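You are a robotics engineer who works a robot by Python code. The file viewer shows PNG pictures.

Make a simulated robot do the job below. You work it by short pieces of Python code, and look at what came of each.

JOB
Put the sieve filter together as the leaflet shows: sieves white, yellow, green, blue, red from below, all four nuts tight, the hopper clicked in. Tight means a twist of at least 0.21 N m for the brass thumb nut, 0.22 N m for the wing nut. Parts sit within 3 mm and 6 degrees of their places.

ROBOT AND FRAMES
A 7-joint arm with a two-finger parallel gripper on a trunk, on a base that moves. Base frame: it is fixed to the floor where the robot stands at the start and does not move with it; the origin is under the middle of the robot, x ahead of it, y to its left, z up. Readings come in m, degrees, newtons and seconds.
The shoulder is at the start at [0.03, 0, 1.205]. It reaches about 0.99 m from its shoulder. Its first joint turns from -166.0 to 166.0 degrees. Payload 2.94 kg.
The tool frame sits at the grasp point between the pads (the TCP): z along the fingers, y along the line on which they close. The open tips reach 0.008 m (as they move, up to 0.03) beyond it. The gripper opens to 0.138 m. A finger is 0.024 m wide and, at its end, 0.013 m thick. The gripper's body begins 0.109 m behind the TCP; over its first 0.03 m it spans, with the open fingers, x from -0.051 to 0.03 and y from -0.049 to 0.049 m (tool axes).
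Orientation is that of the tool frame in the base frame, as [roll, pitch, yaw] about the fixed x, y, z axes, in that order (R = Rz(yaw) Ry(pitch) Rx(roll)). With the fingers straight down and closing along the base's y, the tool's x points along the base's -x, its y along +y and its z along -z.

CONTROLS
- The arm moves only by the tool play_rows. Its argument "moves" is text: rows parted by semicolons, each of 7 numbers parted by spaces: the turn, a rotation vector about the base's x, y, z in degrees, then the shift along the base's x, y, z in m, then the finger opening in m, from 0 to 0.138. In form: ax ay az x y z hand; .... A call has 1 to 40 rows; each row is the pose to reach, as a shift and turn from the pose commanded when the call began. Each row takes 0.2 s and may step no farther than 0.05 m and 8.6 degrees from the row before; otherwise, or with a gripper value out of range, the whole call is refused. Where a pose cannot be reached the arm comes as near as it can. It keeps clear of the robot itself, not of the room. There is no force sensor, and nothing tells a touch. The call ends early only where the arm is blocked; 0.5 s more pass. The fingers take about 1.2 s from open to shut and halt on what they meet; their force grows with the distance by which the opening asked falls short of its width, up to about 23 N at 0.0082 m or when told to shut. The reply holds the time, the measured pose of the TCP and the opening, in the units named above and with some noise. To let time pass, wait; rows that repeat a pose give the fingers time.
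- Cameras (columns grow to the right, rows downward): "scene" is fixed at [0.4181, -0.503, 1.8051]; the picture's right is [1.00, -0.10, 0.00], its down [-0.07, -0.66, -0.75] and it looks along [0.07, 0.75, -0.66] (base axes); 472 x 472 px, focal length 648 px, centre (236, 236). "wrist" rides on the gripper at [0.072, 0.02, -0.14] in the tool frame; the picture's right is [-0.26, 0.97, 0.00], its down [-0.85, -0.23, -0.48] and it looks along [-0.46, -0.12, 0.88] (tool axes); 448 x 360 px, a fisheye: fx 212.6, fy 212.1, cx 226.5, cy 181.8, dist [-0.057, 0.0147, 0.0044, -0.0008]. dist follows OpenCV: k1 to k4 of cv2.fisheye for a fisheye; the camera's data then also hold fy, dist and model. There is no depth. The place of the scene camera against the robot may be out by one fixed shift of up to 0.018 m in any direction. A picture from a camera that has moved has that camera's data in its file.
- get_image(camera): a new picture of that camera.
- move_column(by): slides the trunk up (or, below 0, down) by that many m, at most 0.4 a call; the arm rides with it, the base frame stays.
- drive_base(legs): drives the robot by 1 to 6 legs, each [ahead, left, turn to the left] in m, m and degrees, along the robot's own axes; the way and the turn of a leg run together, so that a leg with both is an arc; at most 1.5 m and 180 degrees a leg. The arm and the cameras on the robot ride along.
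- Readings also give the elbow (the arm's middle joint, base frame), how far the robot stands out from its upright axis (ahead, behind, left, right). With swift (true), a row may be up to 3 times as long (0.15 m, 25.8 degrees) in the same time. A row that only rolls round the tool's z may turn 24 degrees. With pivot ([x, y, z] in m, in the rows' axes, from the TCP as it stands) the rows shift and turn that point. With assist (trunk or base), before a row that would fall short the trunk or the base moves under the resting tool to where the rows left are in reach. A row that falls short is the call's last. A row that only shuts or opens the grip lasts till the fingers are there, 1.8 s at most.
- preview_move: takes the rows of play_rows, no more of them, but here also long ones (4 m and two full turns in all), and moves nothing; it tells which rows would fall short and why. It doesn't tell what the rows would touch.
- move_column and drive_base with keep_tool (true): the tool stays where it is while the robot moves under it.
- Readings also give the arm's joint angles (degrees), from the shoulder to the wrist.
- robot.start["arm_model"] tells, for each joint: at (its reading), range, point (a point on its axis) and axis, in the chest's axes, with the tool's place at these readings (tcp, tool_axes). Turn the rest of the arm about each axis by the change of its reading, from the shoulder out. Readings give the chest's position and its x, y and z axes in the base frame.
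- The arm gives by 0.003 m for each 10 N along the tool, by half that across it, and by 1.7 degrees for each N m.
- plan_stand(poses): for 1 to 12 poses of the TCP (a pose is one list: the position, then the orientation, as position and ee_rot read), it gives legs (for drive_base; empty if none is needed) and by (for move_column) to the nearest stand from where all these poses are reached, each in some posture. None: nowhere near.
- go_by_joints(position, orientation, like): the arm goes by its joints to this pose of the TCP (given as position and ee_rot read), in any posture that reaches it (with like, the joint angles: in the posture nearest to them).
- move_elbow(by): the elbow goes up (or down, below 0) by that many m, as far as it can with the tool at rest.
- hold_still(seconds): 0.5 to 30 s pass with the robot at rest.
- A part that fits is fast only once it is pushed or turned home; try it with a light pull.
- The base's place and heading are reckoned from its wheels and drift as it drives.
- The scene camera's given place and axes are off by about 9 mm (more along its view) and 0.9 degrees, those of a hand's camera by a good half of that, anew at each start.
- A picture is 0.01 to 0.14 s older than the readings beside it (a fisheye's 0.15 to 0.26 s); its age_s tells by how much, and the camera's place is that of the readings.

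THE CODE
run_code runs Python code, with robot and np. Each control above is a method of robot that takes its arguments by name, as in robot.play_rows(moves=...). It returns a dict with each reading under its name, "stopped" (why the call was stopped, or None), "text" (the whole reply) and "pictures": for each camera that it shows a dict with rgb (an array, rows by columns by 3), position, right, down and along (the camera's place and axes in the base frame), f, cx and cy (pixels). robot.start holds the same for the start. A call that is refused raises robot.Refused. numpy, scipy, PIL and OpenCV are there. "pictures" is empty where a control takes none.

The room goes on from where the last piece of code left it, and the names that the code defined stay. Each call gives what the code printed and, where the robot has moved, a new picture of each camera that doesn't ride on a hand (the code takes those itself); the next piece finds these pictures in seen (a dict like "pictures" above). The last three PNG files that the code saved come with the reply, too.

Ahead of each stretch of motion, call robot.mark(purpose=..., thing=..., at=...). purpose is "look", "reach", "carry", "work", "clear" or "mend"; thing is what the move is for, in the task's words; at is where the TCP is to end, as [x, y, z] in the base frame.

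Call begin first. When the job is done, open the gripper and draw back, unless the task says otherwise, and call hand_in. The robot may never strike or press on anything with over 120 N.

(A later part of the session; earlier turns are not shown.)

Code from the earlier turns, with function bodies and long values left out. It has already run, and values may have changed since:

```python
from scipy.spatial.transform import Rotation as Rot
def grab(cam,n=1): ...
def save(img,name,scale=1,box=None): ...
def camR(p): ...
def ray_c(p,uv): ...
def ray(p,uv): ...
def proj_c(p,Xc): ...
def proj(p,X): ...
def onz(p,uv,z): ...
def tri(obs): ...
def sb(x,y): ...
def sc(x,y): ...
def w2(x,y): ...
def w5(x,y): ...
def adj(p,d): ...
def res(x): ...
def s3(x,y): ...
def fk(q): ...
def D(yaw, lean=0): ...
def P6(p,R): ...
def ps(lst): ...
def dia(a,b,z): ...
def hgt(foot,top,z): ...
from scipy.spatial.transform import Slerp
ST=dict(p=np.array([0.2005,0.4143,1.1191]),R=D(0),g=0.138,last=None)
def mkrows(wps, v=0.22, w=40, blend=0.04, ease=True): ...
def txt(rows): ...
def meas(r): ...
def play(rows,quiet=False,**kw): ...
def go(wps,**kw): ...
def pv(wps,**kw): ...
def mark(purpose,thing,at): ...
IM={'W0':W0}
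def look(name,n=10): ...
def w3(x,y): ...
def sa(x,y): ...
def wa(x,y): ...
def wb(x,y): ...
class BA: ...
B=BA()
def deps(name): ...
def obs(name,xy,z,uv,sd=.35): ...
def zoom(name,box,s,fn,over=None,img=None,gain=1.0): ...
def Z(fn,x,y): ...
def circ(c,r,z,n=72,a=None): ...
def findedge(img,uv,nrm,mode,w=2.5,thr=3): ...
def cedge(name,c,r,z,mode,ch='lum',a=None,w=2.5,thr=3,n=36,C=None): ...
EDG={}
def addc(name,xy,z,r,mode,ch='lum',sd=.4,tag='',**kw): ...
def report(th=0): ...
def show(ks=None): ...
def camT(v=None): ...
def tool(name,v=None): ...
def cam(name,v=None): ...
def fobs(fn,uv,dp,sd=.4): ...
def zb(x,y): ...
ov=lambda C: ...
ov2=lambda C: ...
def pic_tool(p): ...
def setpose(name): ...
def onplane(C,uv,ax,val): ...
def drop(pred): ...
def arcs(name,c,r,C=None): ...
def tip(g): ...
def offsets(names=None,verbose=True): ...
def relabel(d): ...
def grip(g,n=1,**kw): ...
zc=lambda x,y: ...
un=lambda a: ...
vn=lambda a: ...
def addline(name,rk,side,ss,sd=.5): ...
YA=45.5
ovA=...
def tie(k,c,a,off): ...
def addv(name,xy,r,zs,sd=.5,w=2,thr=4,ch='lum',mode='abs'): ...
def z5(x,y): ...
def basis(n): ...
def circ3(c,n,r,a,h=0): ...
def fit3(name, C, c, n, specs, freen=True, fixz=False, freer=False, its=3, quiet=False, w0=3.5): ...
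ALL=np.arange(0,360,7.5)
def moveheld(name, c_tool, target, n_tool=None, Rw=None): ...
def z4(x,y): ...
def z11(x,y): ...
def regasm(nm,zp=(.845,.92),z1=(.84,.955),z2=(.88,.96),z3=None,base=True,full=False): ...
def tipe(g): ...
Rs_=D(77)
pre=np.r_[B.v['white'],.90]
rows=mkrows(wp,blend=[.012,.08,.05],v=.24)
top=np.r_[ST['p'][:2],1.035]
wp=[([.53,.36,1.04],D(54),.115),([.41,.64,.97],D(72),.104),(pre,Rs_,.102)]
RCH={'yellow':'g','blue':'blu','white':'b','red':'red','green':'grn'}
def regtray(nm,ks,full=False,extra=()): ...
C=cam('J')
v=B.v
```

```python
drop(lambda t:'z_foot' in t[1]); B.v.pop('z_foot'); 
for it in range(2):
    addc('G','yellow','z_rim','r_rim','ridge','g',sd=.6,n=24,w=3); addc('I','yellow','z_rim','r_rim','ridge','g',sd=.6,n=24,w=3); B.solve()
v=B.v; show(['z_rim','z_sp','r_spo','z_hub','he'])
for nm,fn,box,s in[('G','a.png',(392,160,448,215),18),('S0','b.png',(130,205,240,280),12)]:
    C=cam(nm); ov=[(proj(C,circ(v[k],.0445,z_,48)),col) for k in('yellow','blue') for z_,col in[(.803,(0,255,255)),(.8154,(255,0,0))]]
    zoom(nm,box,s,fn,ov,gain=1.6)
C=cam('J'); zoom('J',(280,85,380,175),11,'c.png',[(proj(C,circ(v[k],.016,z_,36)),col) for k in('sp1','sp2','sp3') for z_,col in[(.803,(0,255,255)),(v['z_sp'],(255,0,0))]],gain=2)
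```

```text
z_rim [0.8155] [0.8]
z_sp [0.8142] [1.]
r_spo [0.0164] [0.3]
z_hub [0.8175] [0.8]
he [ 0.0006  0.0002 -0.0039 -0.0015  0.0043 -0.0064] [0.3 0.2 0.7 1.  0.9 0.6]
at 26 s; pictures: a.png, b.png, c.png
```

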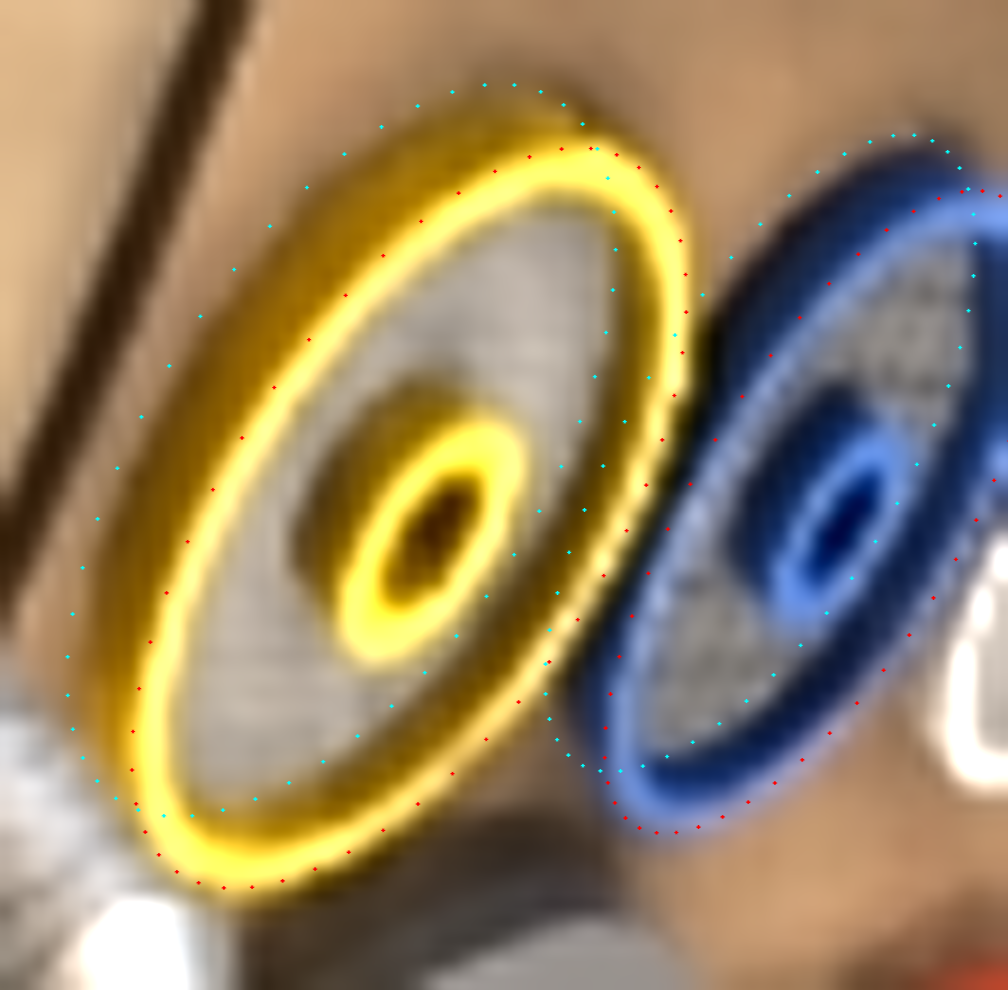

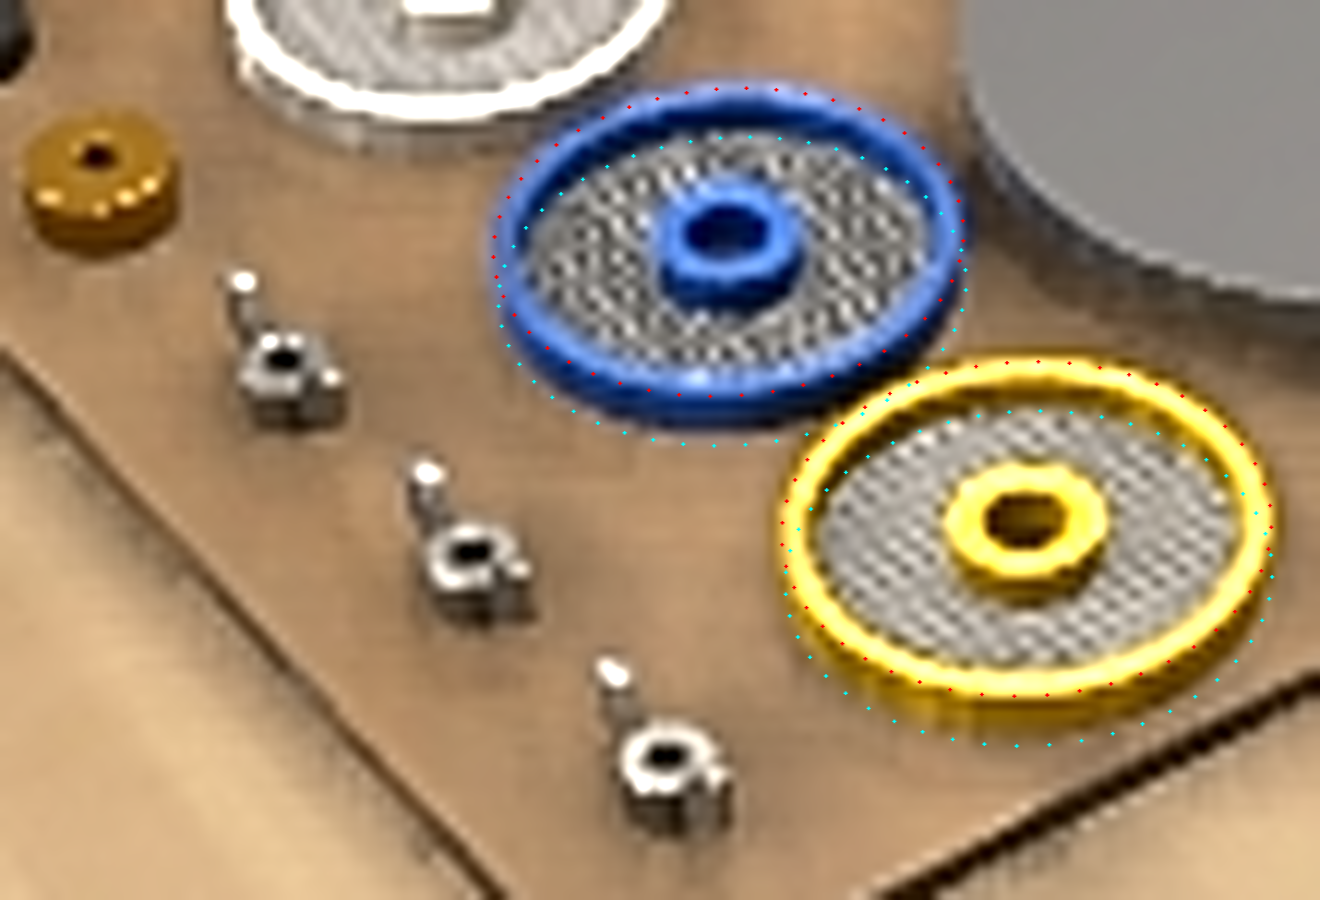

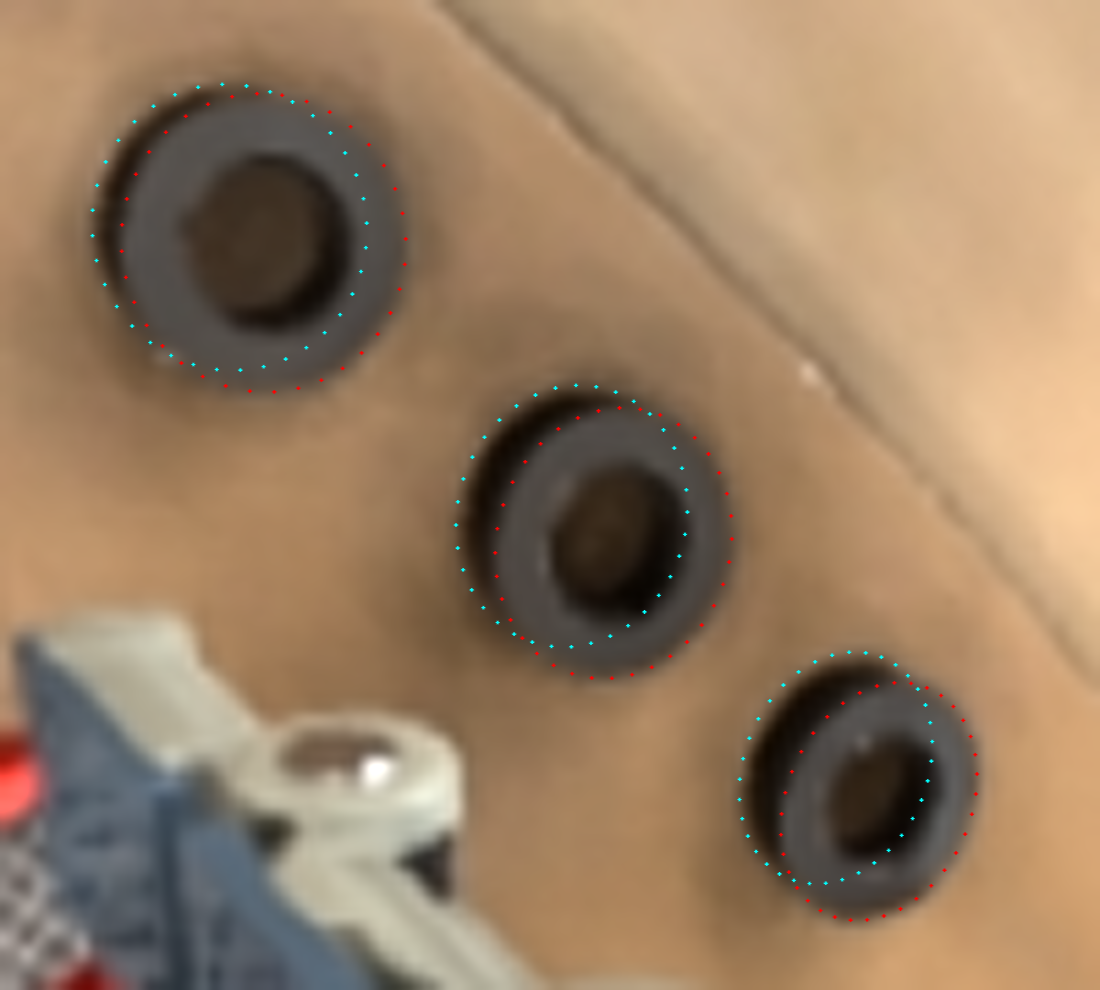

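```python
ZT=.806
def cmd_for(name,p,R):
    # command that gives the real pose p,R, by the offset seen in picture name
    t,Rm=tool(name); q=IM[name]; return np.array(p)-(t-q['cp']),(q['cR']*Rot.from_matrix(Rm).inv())*R
pp,RR=cmd_for('J',np.r_[B.v['white'],.837],Rs_)
mark('reach','white sieve',pp); go([(pp+[0,0,.015],RR,.100,.12),(pp,RR,.100,.06)],blend=0)
grip(.081)
p=look('K',6); setpose('K')
def sieve_specs(k,a=ALL): return [(.0421,0,'ridge',RCH[k],a),(.0108,.002,'ridge',RCH[k],ALL[::2])]
cs,ns,q=fit3('K',camT(),[0,0,.0215],[0,0,-1],sieve_specs('white'))
zoom('K',(120,60,350,250),5,'a.png',[q])
```

```text
t 27.7 rows 5 p [0.3759 0.7187 0.838 ] dp mm [-0.6  2.7  0.2] dR [ 0.06 -0.06 -0.08] gap 0.0998 q [-23.0, 58.9, 29.9, 94.1, -42.2, 38.6, -2.1] chest 1.2045 stop None
t 28.5 rows 1 p [0.3758 0.7186 0.8383] dp mm [-0.7  2.6  0.5] dR [ 0.06 -0.06 -0.08] gap 0.0882 q [-23.0, 58.9, 29.9, 94.2, -42.2, 38.6, -2.1] chest 1.2045 stop None
K cam in cmd tool [ 0.0706  0.0203 -0.139 ] [-0.4596 -0.1248  0.8792] [-0.2651  0.9641 -0.0018]
K c mm [ 1.29  0.08 18.15] n [-0.0286  0.0073 -0.9996] r [np.float64(42.1), np.float64(10.8)] pts [48, 21] mad 0.3
at 29 s; pictures: scene, a.png
```

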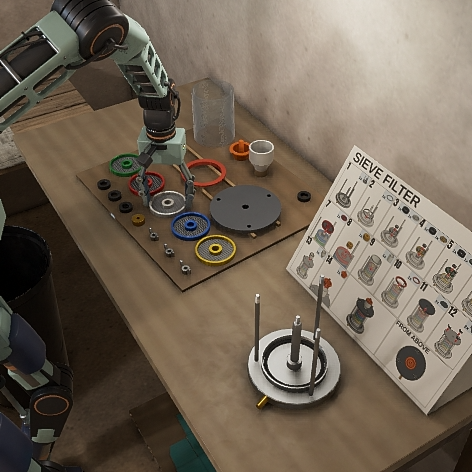

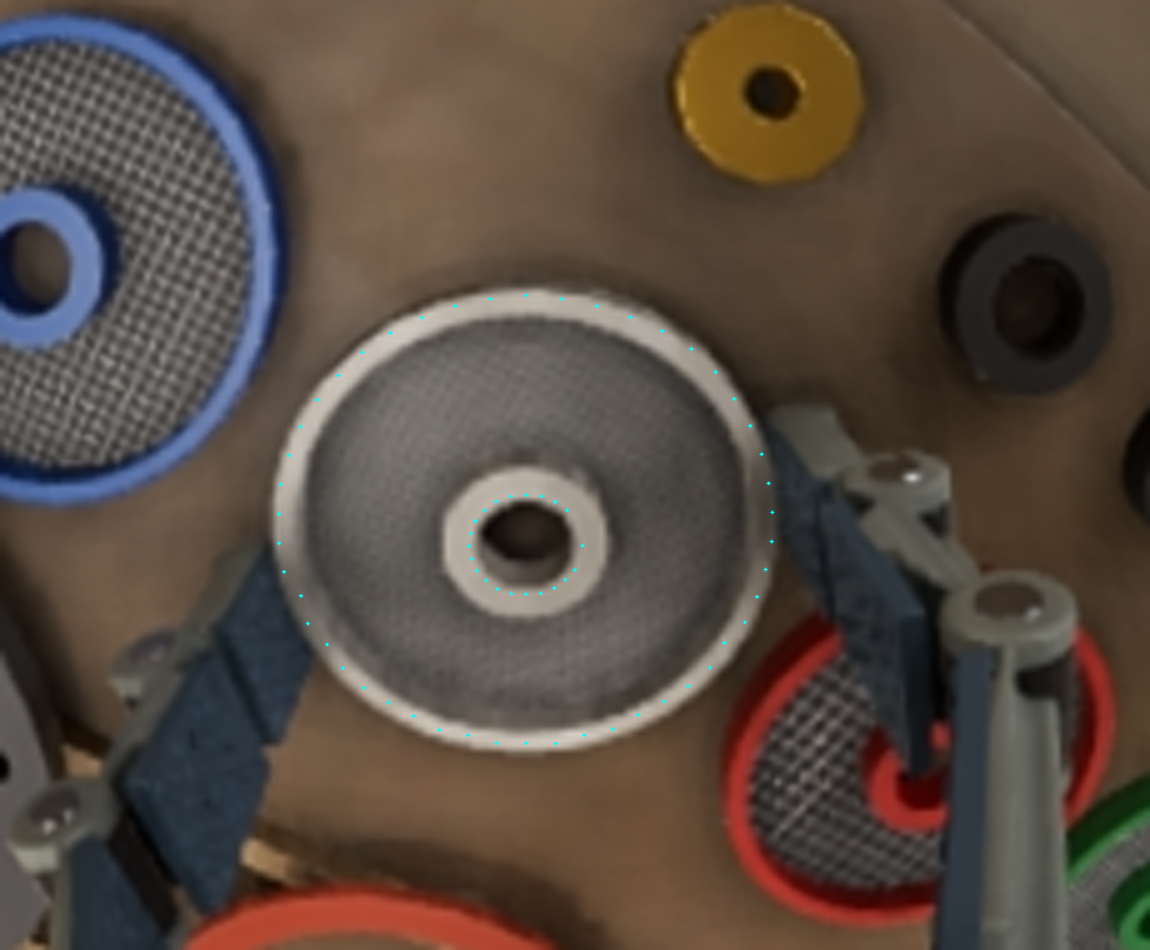

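```python
ECH={'yellow':'yel','blue':'blu','white':'b','red':'red','green':'grn'}
def sieve_specs(k,a=ALL,hub=True):
    ch=RCH[k] if k in('white','yellow') else ECH[k]
    s=[(.0445,0,'fall',ch,a),(.0399,0,'rise',ch,a)]
    if hub: s+=[(.014,.002,'fall',ch,ALL[::2]),(.0085,.002,'rise',ch,ALL[::2])]
    return s
cs,ns,q=fit3('K',camT(),[0.001,0,.0222],[0,0,-1],sieve_specs('white'),w0=2.5)
fit3('K',camT(),[0.001,0,.0222],[0,0,-1],sieve_specs('white'),freen=False,fixz=True,freer=True,w0=2.5)
regtray('K',['blue'],False,[('brass','z_brass','r_br','fall','yel')]); t,R=tool('K'); print(t,R.T@(np.r_[B.v['white'],.8155]-t),R.T@[0,0,1])
RA=D(YA); hov=np.r_[B.v['asm'],1.0]
wp=[(ST['p']+[0,0,.07],None,None,.15),([.44,.56,1.02],D(66),None),(np.r_[B.v['asm']+[-.01,.035],1.04],RA,None),(np.r_[B.v['asm']-RA.apply(cs)[:2],1.035],RA,None,.12)]
if pv(wp):
    mark('carry','white sieve',wp[-1][0]); go(wp,blend=[.04,.08,.03],v=.24)
    p=look('L'); regasm('L',zp=None,z1=(.85,.96),z2=(.89,.96))
    cs,ns,q=fit3('L',camT(),cs,ns,sieve_specs('white'),w0=2.5)
    t,R=tool('L'); print('held',t+R@cs,R@ns,'asm',B.v['asm'])
    zoom('L',(100,20,380,260),5,'a.png',ovA(cam('L'))+[(q,(255,0,0))])
```

```text
K c mm [-0.96 -0.67 22.98] n [ 0.0131  0.0066 -0.9999] r [np.float64(44.5), np.float64(39.9), np.float64(14.0), np.float64(8.5)] pts [48, 48, 24, 24] mad 0.2
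K c mm [-0.73 -0.66 22.2 ] n [ 0.  0. -1.] r [np.float64(44.28), np.float64(40.03), np.float64(14.11), np.float64(8.26)] pts [48, 46, 24, 24] mad 0.14
   ('blue', 'z_rim') 24 0.19   ('brass', 'z_brass') 24 0.31
K BA [ 0.6   1.32 -0.5   0.02  0.   -0.04] read [-0.66  2.6   0.54  0.06 -0.06 -0.08] pic [ 0.27  1.88 -1.03  0.03  0.12 -0.13]
[0.3771 0.7173 0.8373] [-0.0004 -0.0001  0.0218] [-0.0044  0.0061 -1.    ]
17 every row is in reach
t 32.2 rows 16 p [0.5931 0.2241 1.0344] dp mm [ 0.4  1.3 -0.6] dR [-0.  -0.  -0.2] gap 0.0882 q [30.6, 48.1, 32.2, 73.8, -25.8, 65.3, -41.6] chest 1.2049 stop None
L cam in cmd tool [ 0.0717  0.0218 -0.1398] [-0.461  -0.1264  0.8784] [-0.2653  0.9641 -0.0005]
   ('asm', 'z_base') 18 0.35   ('rod1', 'r_rod') 16 0.07   ('rod2', 'r_rod') 14 0.18
L BA [-0.24  0.5  -0.4  -0.04 -0.03 -0.2 ] read [ 0.39  1.29 -0.6  -0.   -0.   -0.2 ] pic [-0.32  1.7  -0.1   0.08 -0.05 -0.14]
L c mm [-0.91 -0.61 23.04] n [ 0.0183 -0.0029 -0.9998] r [np.float64(44.5), np.float64(39.9), np.float64(14.0), np.float64(8.5)] pts [43, 48, 24, 24] mad 0.24
held [0.5936 0.2235 1.0116] [-0.0113 -0.0144  0.9998] asm [0.5939 0.223 ]
at 32 s; pictures: scene, a.png
```

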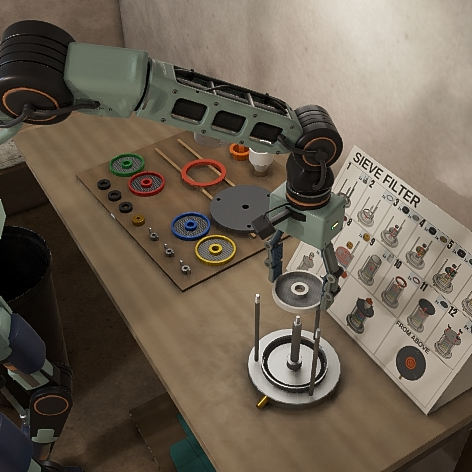

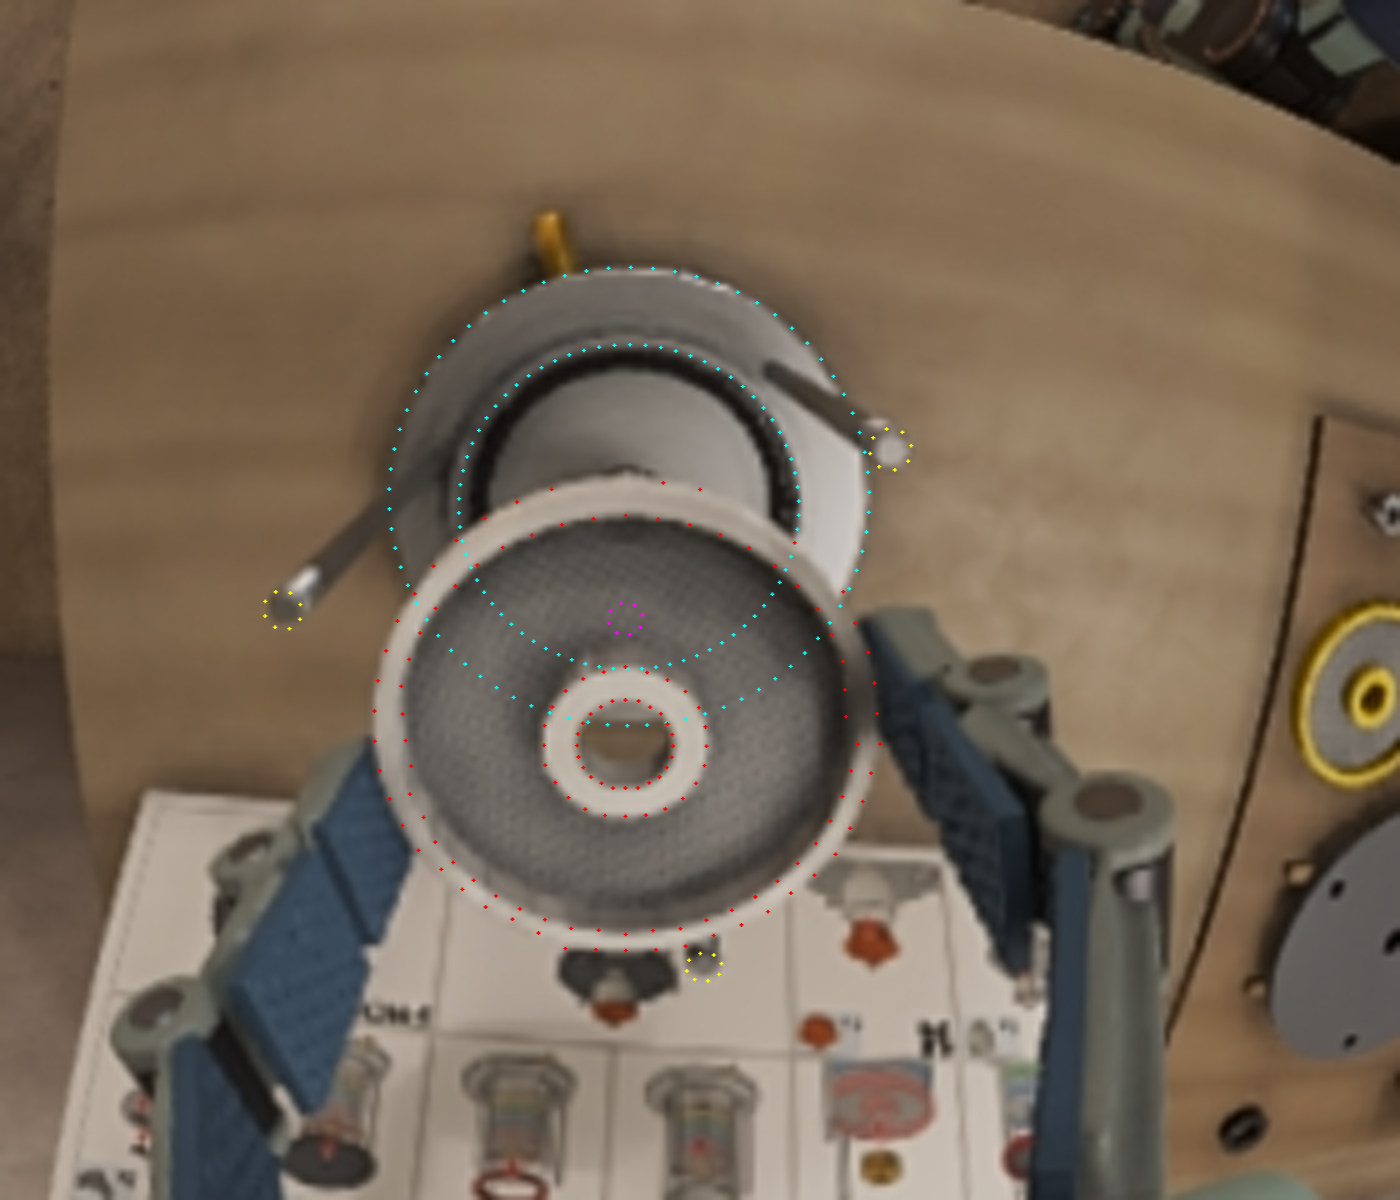

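```python
cs=np.array([-.0005,-.0006,.0218])
pp,RR=moveheld('L',cs,np.r_[B.v['asm'],.9425],Rw=RA)
mark('carry','white sieve',pp); go([(pp,RR,None,.1)])
p=look('M'); regasm('M',zp=None,z1=(.85,.96),z2=(.89,.96))
t,R=tool('M'); print('held',t+R@cs,'asm',B.v['asm'])
C=cam('M'); v=B.v
zoom('M',(200,140,250,195),20,'a.png',[(proj(C,circ(v['asm'],.003,v['z_post'],16)),(255,0,255)),proj(camT(),circ3(cs,[0,0,-1],.0083,ALL,.002)),proj(camT(),circ3(cs,[0,0,-1],.0141,ALL,.002))],gain=1.3)
```

```text
t 33.5 rows 5 p [0.5934 0.2238 0.9639] dp mm [ 0.1  1.2 -0.8] dR [-0.04 -0.03 -0.4 ] gap 0.0882 q [29.4, 53.3, 29.6, 75.9, -27.8, 57.9, -40.2] chest 1.2049 stop None
M cam in cmd tool [ 0.0716  0.022  -0.1395] [-0.4588 -0.1289  0.8791] [-0.268   0.9634  0.0014]
   ('asm', 'z_base') 18 0.22   ('rod1', 'r_rod') 14 0.10   ('rod2', 'r_rod') 16 0.05
M BA [ 0.24  0.74 -0.72 -0.05 -0.05 -0.38] read [ 0.07  1.22 -0.8  -0.04 -0.03 -0.4 ] pic [-0.29  1.33 -0.53 -0.06 -0.02 -0.3 ]
held [0.5944 0.2233 0.9422] asm [0.5939 0.223 ]
at 34 s; pictures: scene, a.png
```

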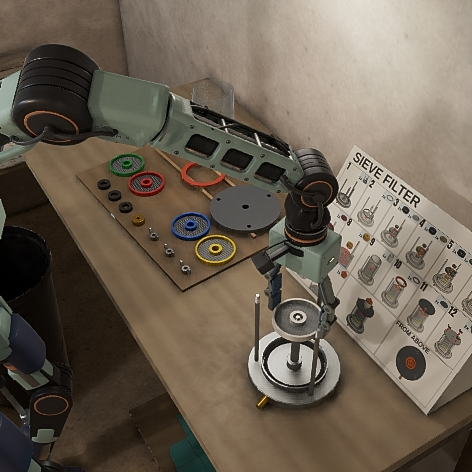

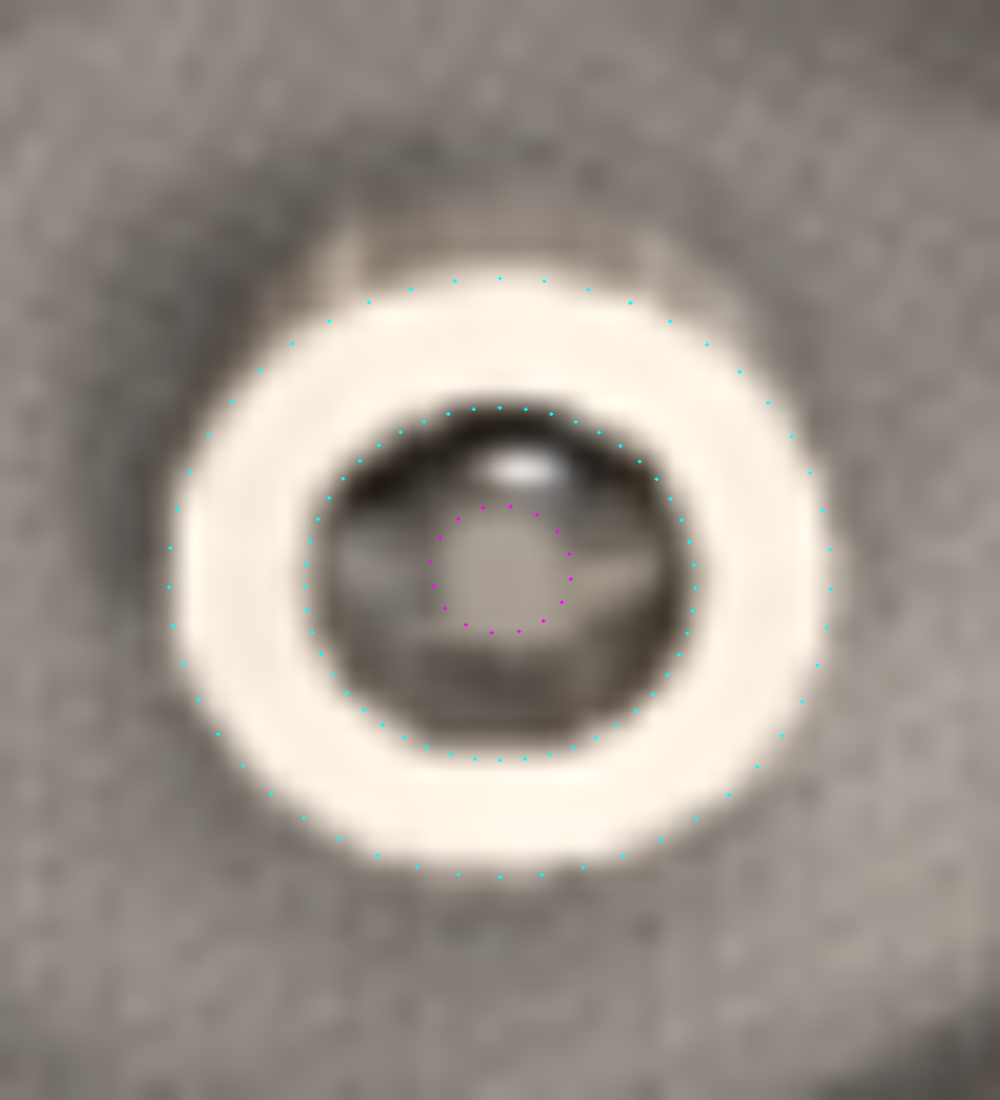

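```python
def dz(): return (ST['last']['position'][2]-ST['p'][2])*1e3
pp,RR=moveheld('M',cs,np.r_[B.v['asm'],.9425-.014])
mark('carry','white sieve',pp-[0,0,.092]); go([(pp,None,None,.03)])
if dz()<2:
    pe=pp.copy(); pe[2]+=(.8272+.010)-(.9425-.014); go([(pe+[0,0,.008],None,None,.1),(pe,None,None,.03)],blend=0)
    p=look('N'); regasm('N',zp=(.87,.915),z1=(.85,.94),z2=(.89,.94))
    c2,n2,q=fit3('N',camT(),cs,[0,0,-1],sieve_specs('white',np.r_[-110:111:7.5],hub=False),w0=2.5)
    t,R=tool('N'); print('held',t+R@c2,t+R@cs,R@n2,'asm',B.v['asm'])
    zoom('N',(100,40,360,280),5,'a.png',[(q,(255,0,0))],gain=1.3)
```

```text
t 34.6 rows 4 p [0.5925 0.2223 0.9516] dp mm [-0.3 -0.1  0.6] dR [ 0.11 -0.03 -0.3 ] gap 0.0882 q [29.2, 54.4, 29.0, 76.1, -28.2, 56.5, -40.1] chest 1.2049 stop None
t 36.2 rows 7 p [0.5931 0.2227 0.8618] dp mm [0.3 0.3 2.1] dR [ 0.25 -0.03 -0.3 ] gap 0.0882 q [27.8, 63.2, 26.7, 74.8, -31.6, 49.3, -38.4] chest 1.204 stop None
N cam in cmd tool [ 0.0736  0.0211 -0.1421] [-0.4621 -0.1271  0.8777] [-0.2677  0.9635 -0.0013]
   ('asm', 'z_base') 18 0.51   ('asm', 'r_post') 14 0.18   ('rod1', 'r_rod') 16 0.11   ('rod2', 'r_rod') 16 0.07
N BA [ 0.45 -0.1   2.4   0.08 -0.06 -0.28] read [ 0.26  0.35  2.08  0.25 -0.03 -0.3 ] pic [-0.95 -0.18  2.28  0.16 -0.09 -0.28]
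N c mm [-0.86 -0.61 23.05] n [ 0.0104  0.0117 -0.9999] r [np.float64(44.5), np.float64(39.9)] pts [24, 30] mad 0.16
held [0.5943 0.2225 0.8391] [0.5941 0.2222 0.8403] [-0.0161 -0.0012  0.9999] asm [0.5939 0.223 ]
at 36 s; pictures: scene, a.png
```

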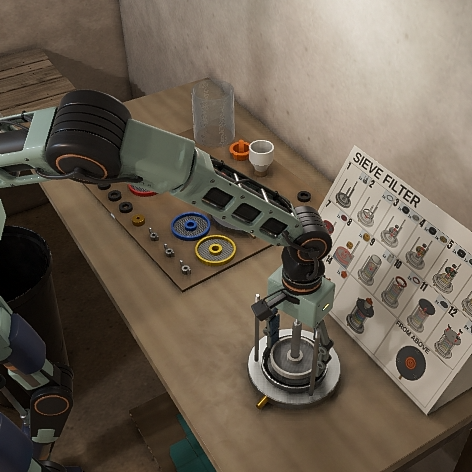

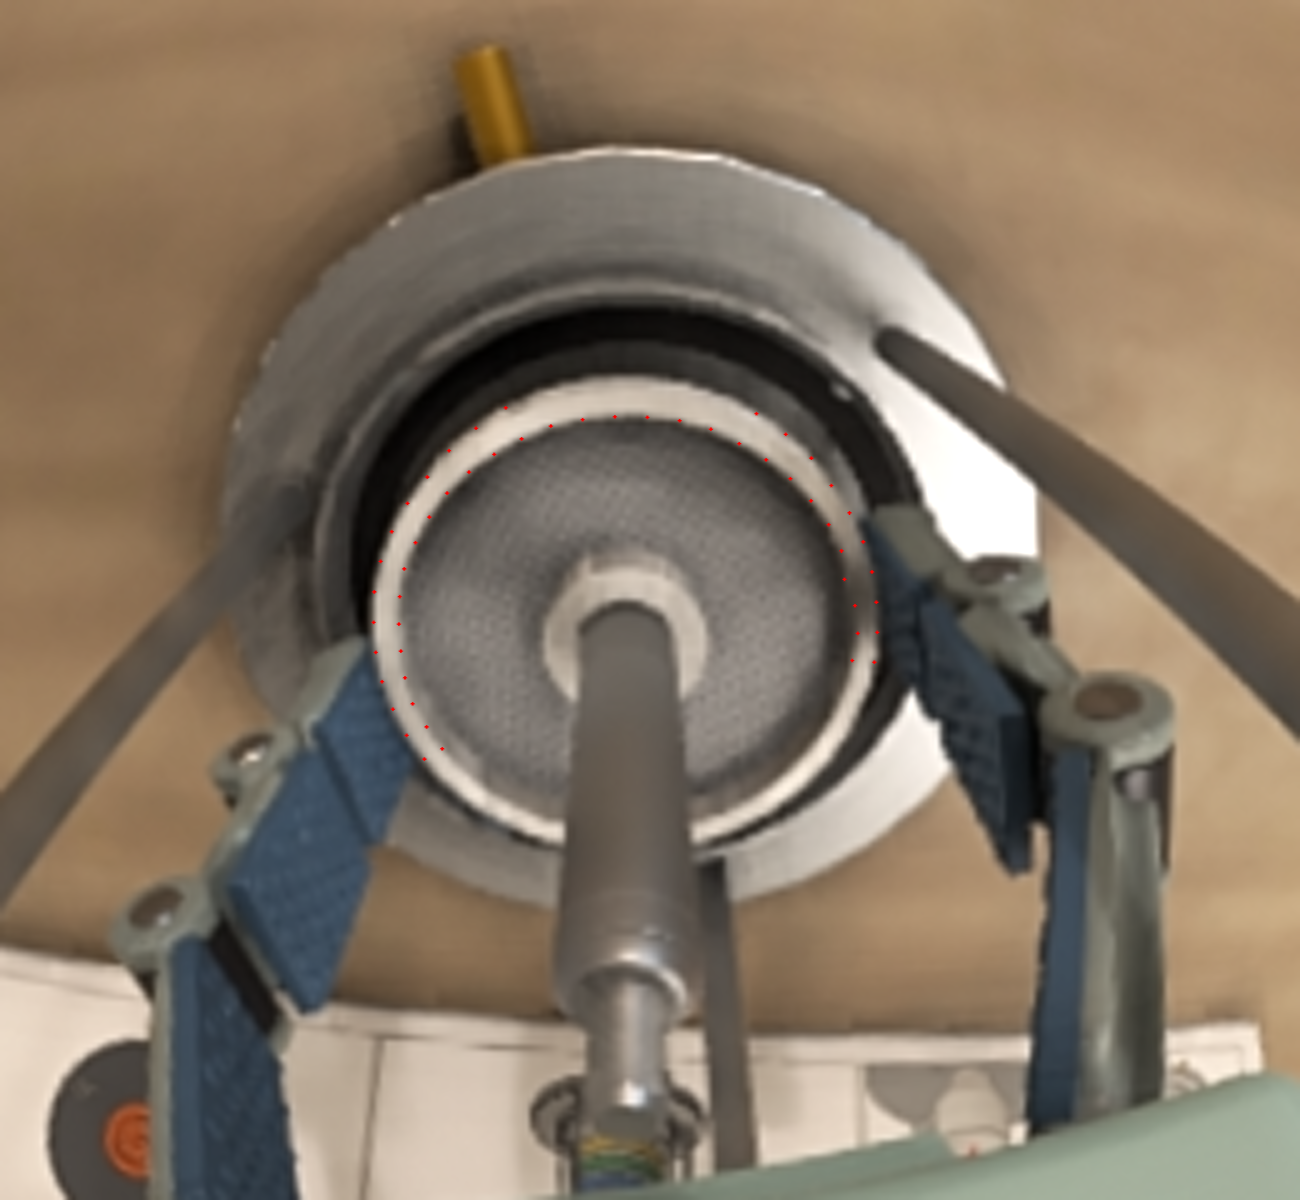

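```python
OFT=np.array([.0007,.0015,-.0007]); OFA=np.array([.0002,.0006,-.0005])
def release(thing,g,ztop=1.04,g2=None):
    top=np.r_[ST['p'][:2],ztop]; mark('clear',thing,top)
    rows=[(ST['p'].copy(),ST['R'],g)]; ST0=dict(ST); ST['g']=g
    rows+=mkrows([(ST['p']+[0,0,.012],None,None,.08),(top,None,g2,.22)],blend=0); ST.update(ST0); return play(rows)
def fetch(thing,xy,z,R,gopen,gclose,via=None,off=None):
    G=np.r_[xy,z]-(OFT if off is None else off); a=ST['p']
    d=G-a; wp=[(a+d*[.25,.25,0],None,None),(np.r_[(a+d*.85)[:2],.97],R,gopen),(G+[0,0,.07],R,gopen,.2),(G+[0,0,.015],R,gopen,.14),(G,R,gopen,.06)]
    s=Slerp([0,1],Rot.concatenate([ST['R'],R])); wp[0]=(wp[0][0],s(.3),ST['g']+(gopen-ST['g'])*.3)
    if not pv(wp,blend=[.08,.06,.025,0]): raise RuntimeError('reach')
    mark('reach',thing,G); rows=mkrows(wp,blend=[.08,.06,.025,0],v=.24); r=play(rows); return grip(gclose)
release('white sieve',.100)
p=look('O',6); regasm('O',zp=None,z1=(.86,.96),z2=(.89,.96))
for it in range(2):
    B.var('z_white',.840); addc('O','asm','z_white','r_rim','ridge','b',sd=.6,n=24); B.solve(['z_white','n_O'])
show(['z_white'])
fetch('spacer',B.v['sp3'],.842,D(72),.046,.024)
p=look('P',8); regtray('P',['red'],False,[('brass','z_brass','r_br','fall','yel')])
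t,R=tool('P'); csp=R.T@(np.r_[B.v['sp3'],B.v['z_sp']]-t); print(t,csp)
zoom('P',(180,110,280,200),11,'a.png',[proj(camT(),circ3(csp,[0,0,-1],r_,ALL)) for r_ in(.016,.009)],gain=2.2)
```

```text
t 38.4 rows 7 p [0.5922 0.2212 1.0409] dp mm [-0.6 -1.2  0.9] dR [-0.25 -0.1  -0.4 ] gap 0.1002 q [31.0, 47.5, 32.8, 73.6, -26.2, 66.1, -41.5] chest 1.2045 stop None
O cam in cmd tool [ 0.0733  0.0217 -0.141 ] [-0.4567 -0.1314  0.8799] [-0.2678  0.9634  0.0049]
   ('asm', 'z_base') 18 0.30   ('rod1', 'r_rod') 14 0.15   ('rod2', 'r_rod') 12 0.13
O BA [-0.71 -1.5   0.87 -0.34 -0.15 -0.36] read [-0.64 -1.15  0.9  -0.25 -0.1  -0.4 ] pic [-1.26 -0.67  0.85 -0.28 -0.04 -0.29]
z_white [0.8382] [1.3]
19 every row is in reach
t 42.5 rows 18 p [0.2751 0.7185 0.8436] dp mm [-2.3  1.4  0.9] dR [-0.06  0.13 -0.2 ] gap 0.0459 q [-31.7, 51.9, 27.3, 108.5, -44.6, 30.8, 18.0] chest 1.2044 stop None
t 43.5 rows 1 p [0.276  0.7182 0.8432] dp mm [-1.4  1.1  0.5] dR [ 0.03  0.1  -0.2 ] gap 0.0311 q [-31.6, 51.7, 27.3, 108.6, -44.5, 30.9, 17.9] chest 1.2044 stop None
P cam in cmd tool [ 0.0706  0.0217 -0.1408] [-0.4575 -0.1247  0.8804] [-0.2665  0.9638 -0.002 ]
   ('red', 'z_rim') 22 0.25   ('brass', 'z_brass') 24 0.60
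P BA [-0.67  1.33  0.47  0.01  0.14 -0.06] read [-1.44  1.07  0.5   0.03  0.1  -0.2 ] pic [-0.98  1.94  0.58 -0.07  0.2  -0.21]
[0.2768 0.7185 0.8432] [-0.0006 -0.0013  0.029 ]
at 44 s; pictures: scene, a.png
```

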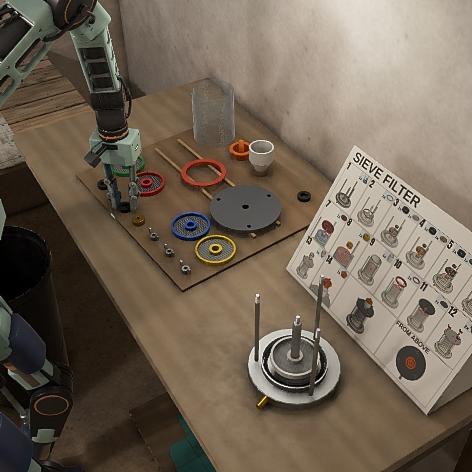

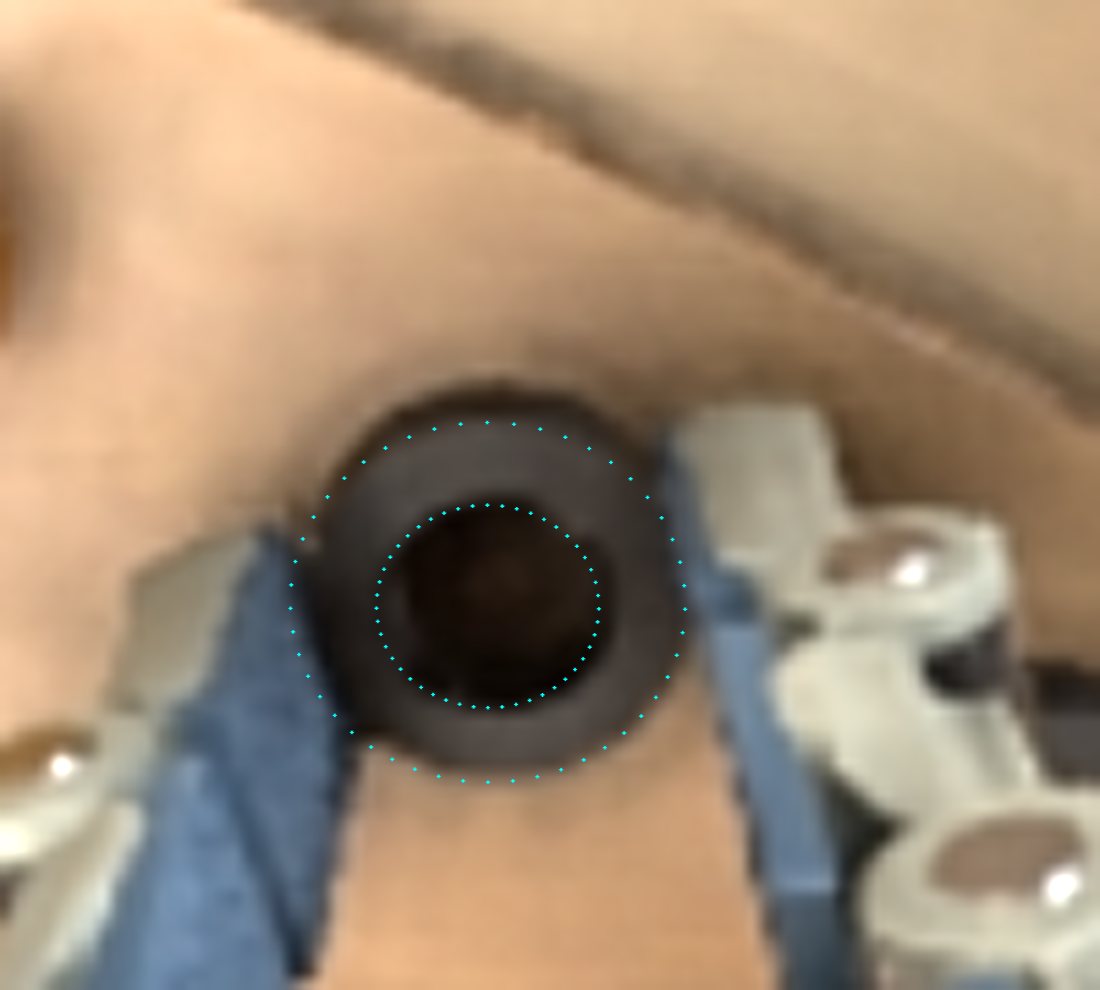

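```python
def fit_spacer(nm,c0,n0=(0,0,-1)):
    return fit3(nm,camT(),c0,n0,[(.0087,0,'rise','lum',ALL),(.0156,0,'rise','r',np.r_[135:226:7.5])],freen=False,fixz=True,freer=True,w0=2.5)
csp,_,q=fit_spacer('P',[-.0003,0,csp[2]])
def bring(thing,c,ztop,R=None,zs=1.065,lift=.07):
    R=RA if R is None else R
    G=np.r_[B.v['asm'],ztop]-R.apply(c)-OFA; a=ST['p']; s=Slerp([0,1],Rot.concatenate([ST['R'],R])); d=G-a
    wp=[(a+[0,0,lift],None,None,.15),(np.r_[(a+d*.35)[:2],zs-.02],s(.4),None),(np.r_[G[:2],zs],R,None),(G+[0,0,.025],R,None,.12),(G,R,None,.06)]
    bl=[.04,.08,.03,0]
    if not pv(wp,blend=bl): raise RuntimeError('reach')
    mark('carry',thing,G); return go(wp,blend=bl,v=.24)
def showstud(nm,c,rh,ro,h=0,n=(0,0,-1)):
    C=cam(nm); v=B.v; u=proj(camT(),c)[0].round().astype(int)
    zoom(nm,(u[0]-25,u[1]-27,u[0]+25,u[1]+27),16,'a.png',[(proj(C,circ(v['asm'],.003,v['z_post'],16)),(255,0,255)),proj(camT(),circ3(c,n,rh,ALL,h)),proj(camT(),circ3(c,n,ro,ALL,h))],gain=1.6)
    t,R=tool(nm); print('held',t+R@c,'off mm',(((t+R@c)[:2]-v['asm'])*1e3).round(2))
bring('spacer',csp,.943)
p=look('Q'); regasm('Q',zp=None,z1=(.86,.96),z2=(.89,.96)); fit_spacer('Q',csp); showstud('Q',csp,.0087,.0156)
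```

```text
P c mm [-0.74 -0.47 28.98] n [ 0.  0. -1.] r [np.float64(9.62), np.float64(15.83)] pts [42, 13] mad 0.13
22 every row is in reach
t 48.2 rows 21 p [0.5919 0.2215 0.9715] dp mm [-0.9 -0.7 -1. ] dR [ 0.14  0.   -0.2 ] gap 0.0311 q [29.3, 52.5, 29.1, 75.7, -26.8, 58.6, -41.1] chest 1.2048 stop None
Q cam in cmd tool [ 0.0723  0.0204 -0.1393] [-0.4597 -0.1256  0.8791] [-0.265   0.9643 -0.0008]
   ('asm', 'z_base') 19 0.31   ('rod1', 'r_rod') 16 0.15   ('rod2', 'r_rod') 14 0.05
Q BA [ 0.03 -0.78 -0.9   0.04 -0.01 -0.18] read [-0.91 -0.73 -0.98  0.14  0.   -0.2 ] pic [ 0.06  0.23 -0.7   0.04  0.04 -0.12]
Q c mm [-0.42 -0.46 28.98] n [ 0.  0. -1.] r [np.float64(9.85), np.float64(15.96)] pts [34, 13] mad 0.13
held [0.5937 0.2217 0.9426] off mm [-0.16 -1.36]
at 48 s; pictures: scene, a.png
```

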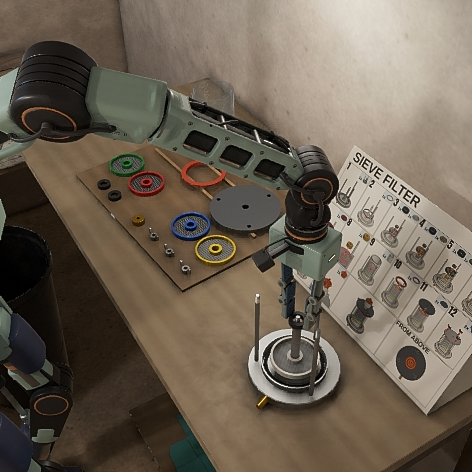

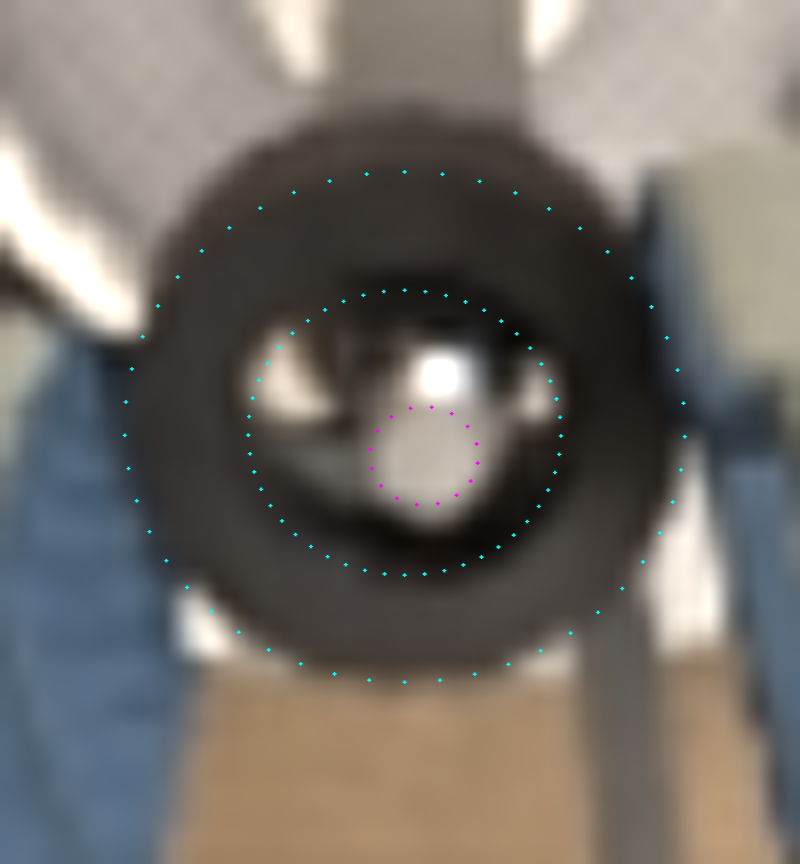

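```python
def slide(thing,nm,c,zend,split=False,z1=.014):
    t,R=tool(nm); zc=(t+R@c)[2]; p0,_=moveheld(nm,c,np.r_[B.v['asm'],zc]); pe=p0+[0,0,zend-zc]
    mark('carry',thing,pe); first=[(p0-[0,0,.001],None,None,.012),(p0-[0,0,min(z1,zc-zend)],None,None,.03)]
    rest=[(pe+[0,0,.008],None,None,.1),(pe,None,None,.03)] if zc-zend>z1+.012 else [(pe,None,None,.03)]
    if split:
        go(first,blend=0,ease=False)
        if dz()>2.5: print('caught'); return
        return go(rest,blend=0)
    return go(first+rest,blend=0,ease=False)
slide('spacer','Q',csp,.8502)
p=look('R',6); regasm('R',zp=(.88,.915),z1=(.86,.95),z2=(.89,.95)); t,R=tool('R'); print('spacer top',t+R@csp)
zoom('R',(130,60,330,260),5,'a.png',[proj(camT(),circ3(csp,[0,0,-1],.0156,ALL))],gain=1.5)
```

```text
t 50.2 rows 8 p [0.592  0.2248 0.8796] dp mm [-1.   1.2 -0.5] dR [ 0.14  0.   -0.1 ] gap 0.0311 q [27.9, 61.0, 26.9, 75.7, -30.7, 50.5, -38.7] chest 1.2043 stop None
R cam in cmd tool [ 0.0738  0.0209 -0.1409] [-0.4612 -0.1237  0.8786] [-0.2631  0.9649 -0.0022]
   ('asm', 'z_base') 18 0.33   ('asm', 'r_post') 12 0.28   ('rod1', 'r_rod') 16 0.07   ('rod2', 'r_rod') 16 0.04
R BA [-0.48 -0.43  0.28  0.06  0.03 -0.05] read [-0.97  1.21 -0.48  0.14  0.   -0.1 ] pic [-1.45 -0.15  0.98  0.15  0.03 -0.01]
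spacer top [0.5933 0.2234 0.8514]
at 50 s; pictures: scene, a.png
```

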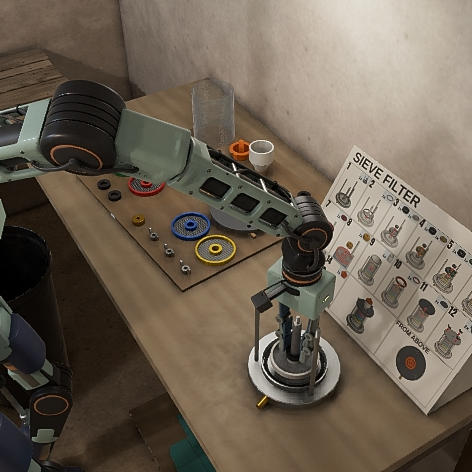

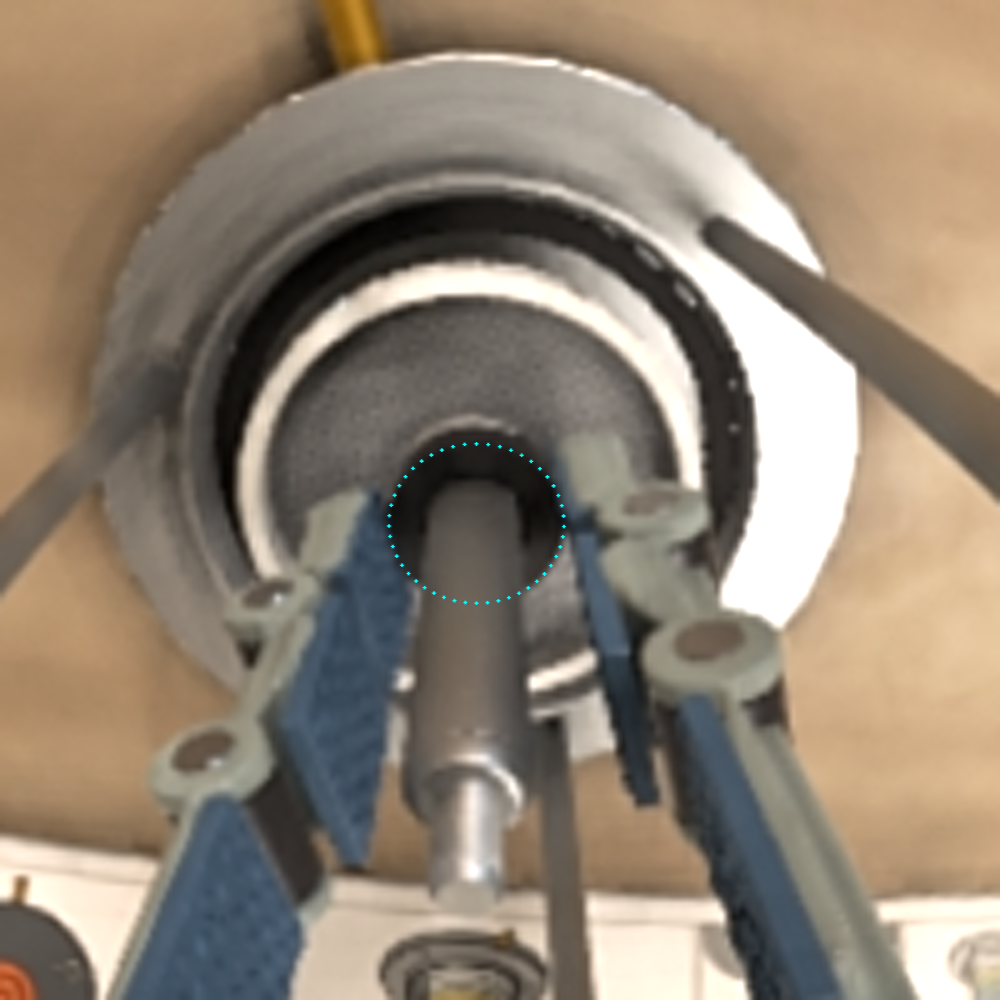

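```python
def do_sieve(k,tag,others,yaw=77,extra=()):
    global cs
    fetch(k+' sieve',B.v[k],.8372,D(yaw),.101,.081)
    look(tag+'1',8); regtray(tag+'1',others,False,extra); t,R=tool(tag+'1'); c0=R.T@(np.r_[B.v[k],B.v['z_rim']]-t); print('expected',c0)
    cs,_,q=fit3(tag+'1',camT(),[c0[0],-.0005,c0[2]],[0,0,-1],sieve_specs(k),freen=False,fixz=True,freer=True,w0=3); fit3(tag+'1',camT(),cs,[0,0,-1],sieve_specs(k),w0=2)
    if not(.085<ST['last']['finger_gap']<.091): raise RuntimeError('grip')
    bring(k+' sieve',cs,.9425)
    look(tag+'2'); regasm(tag+'2',zp=None,z1=(.86,.96),z2=(.89,.96)); fit3(tag+'2',camT(),cs,[0,0,-1],sieve_specs(k),freen=False,fixz=True,freer=True,w0=2); showstud(tag+'2',cs,.0083,.0141,.002)
release('spacer',.044)
do_sieve('yellow','Y',['blue'])
```

```text
t 52.3 rows 7 p [0.592  0.2244 1.0394] dp mm [-1.   0.8 -0.6] dR [ 0.14 -0.14 -0.1 ] gap 0.0435 q [30.0, 47.2, 31.0, 73.6, -24.4, 65.6, -42.5] chest 1.2044 stop None
13 every row is in reach
t 55.3 rows 13 p [0.4757 0.5456 0.8377] dp mm [-0.1  1.  -0.2] dR [ 0.   0.  -0.2] gap 0.1009 q [-1.6, 57.0, 28.5, 97.4, -42.0, 36.7, -22.8] chest 1.2045 stop None
t 56.3 rows 1 p [0.4757 0.5456 0.8379] dp mm [-0.1  1.  -0. ] dR [ 0.   0.  -0.2] gap 0.0878 q [-1.6, 57.0, 28.5, 97.4, -42.0, 36.7, -22.8] chest 1.2045 stop None
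Y1 cam in cmd tool [ 0.0704  0.0204 -0.139 ] [-0.4593 -0.1264  0.8793] [-0.2646  0.9643  0.0004]
   ('blue', 'z_rim') 16 0.13
Y1 BA [ 0.59  1.14 -0.48  0.    0.   -0.17] read [-0.08  0.96 -0.    0.    0.   -0.2 ] pic [ 0.51  1.9  -1.04 -0.03  0.01 -0.1 ]
expected [-0.0004 -0.      0.0219]
Y1 c mm [-0.62 -0.44 21.87] n [ 0.  0. -1.] r [np.float64(43.82), np.float64(39.71), np.float64(13.97), np.float64(8.2)] pts [48, 48, 24, 24] mad 0.15
Y1 c mm [-1.56 -0.74 24.33] n [ 0.0197 -0.003  -0.9998] r [np.float64(44.5), np.float64(39.9), np.float64(14.0), np.float64(8.5)] pts [48, 48, 24, 24] mad 0.2
18 every row is in reach
t 60.1 rows 17 p [0.5907 0.2235 0.9649] dp mm [-2.2  1.2  0. ] dR [-0.07 -0.07 -0.1 ] gap 0.0878 q [29.1, 52.9, 28.8, 76.2, -27.3, 57.7, -40.6] chest 1.2046 stop None
Y2 cam in cmd tool [ 0.0724  0.0224 -0.1397] [-0.4568 -0.1277  0.8804] [-0.2641  0.9645  0.0029]
   ('asm', 'z_base') 18 0.28   ('rod1', 'r_rod') 16 0.14   ('rod2', 'r_rod') 14 0.07
Y2 BA [-1.01  0.06 -0.23 -0.18 -0.07 -0.13] read [-2.22  1.21  0.03 -0.07 -0.07 -0.1 ] pic [-1.54  1.   -0.48 -0.21  0.07 -0.07]
Y2 c mm [-0.55 -0.34 21.87] n [ 0.  0. -1.] r [np.float64(43.76), np.float64(39.63), np.float64(13.98), np.float64(8.21)] pts [35, 48, 24, 24] mad 0.2
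held [0.5927 0.2224 0.9428] off mm [-1.19 -0.61]
at 60 s; pictures: scene, a.png
```

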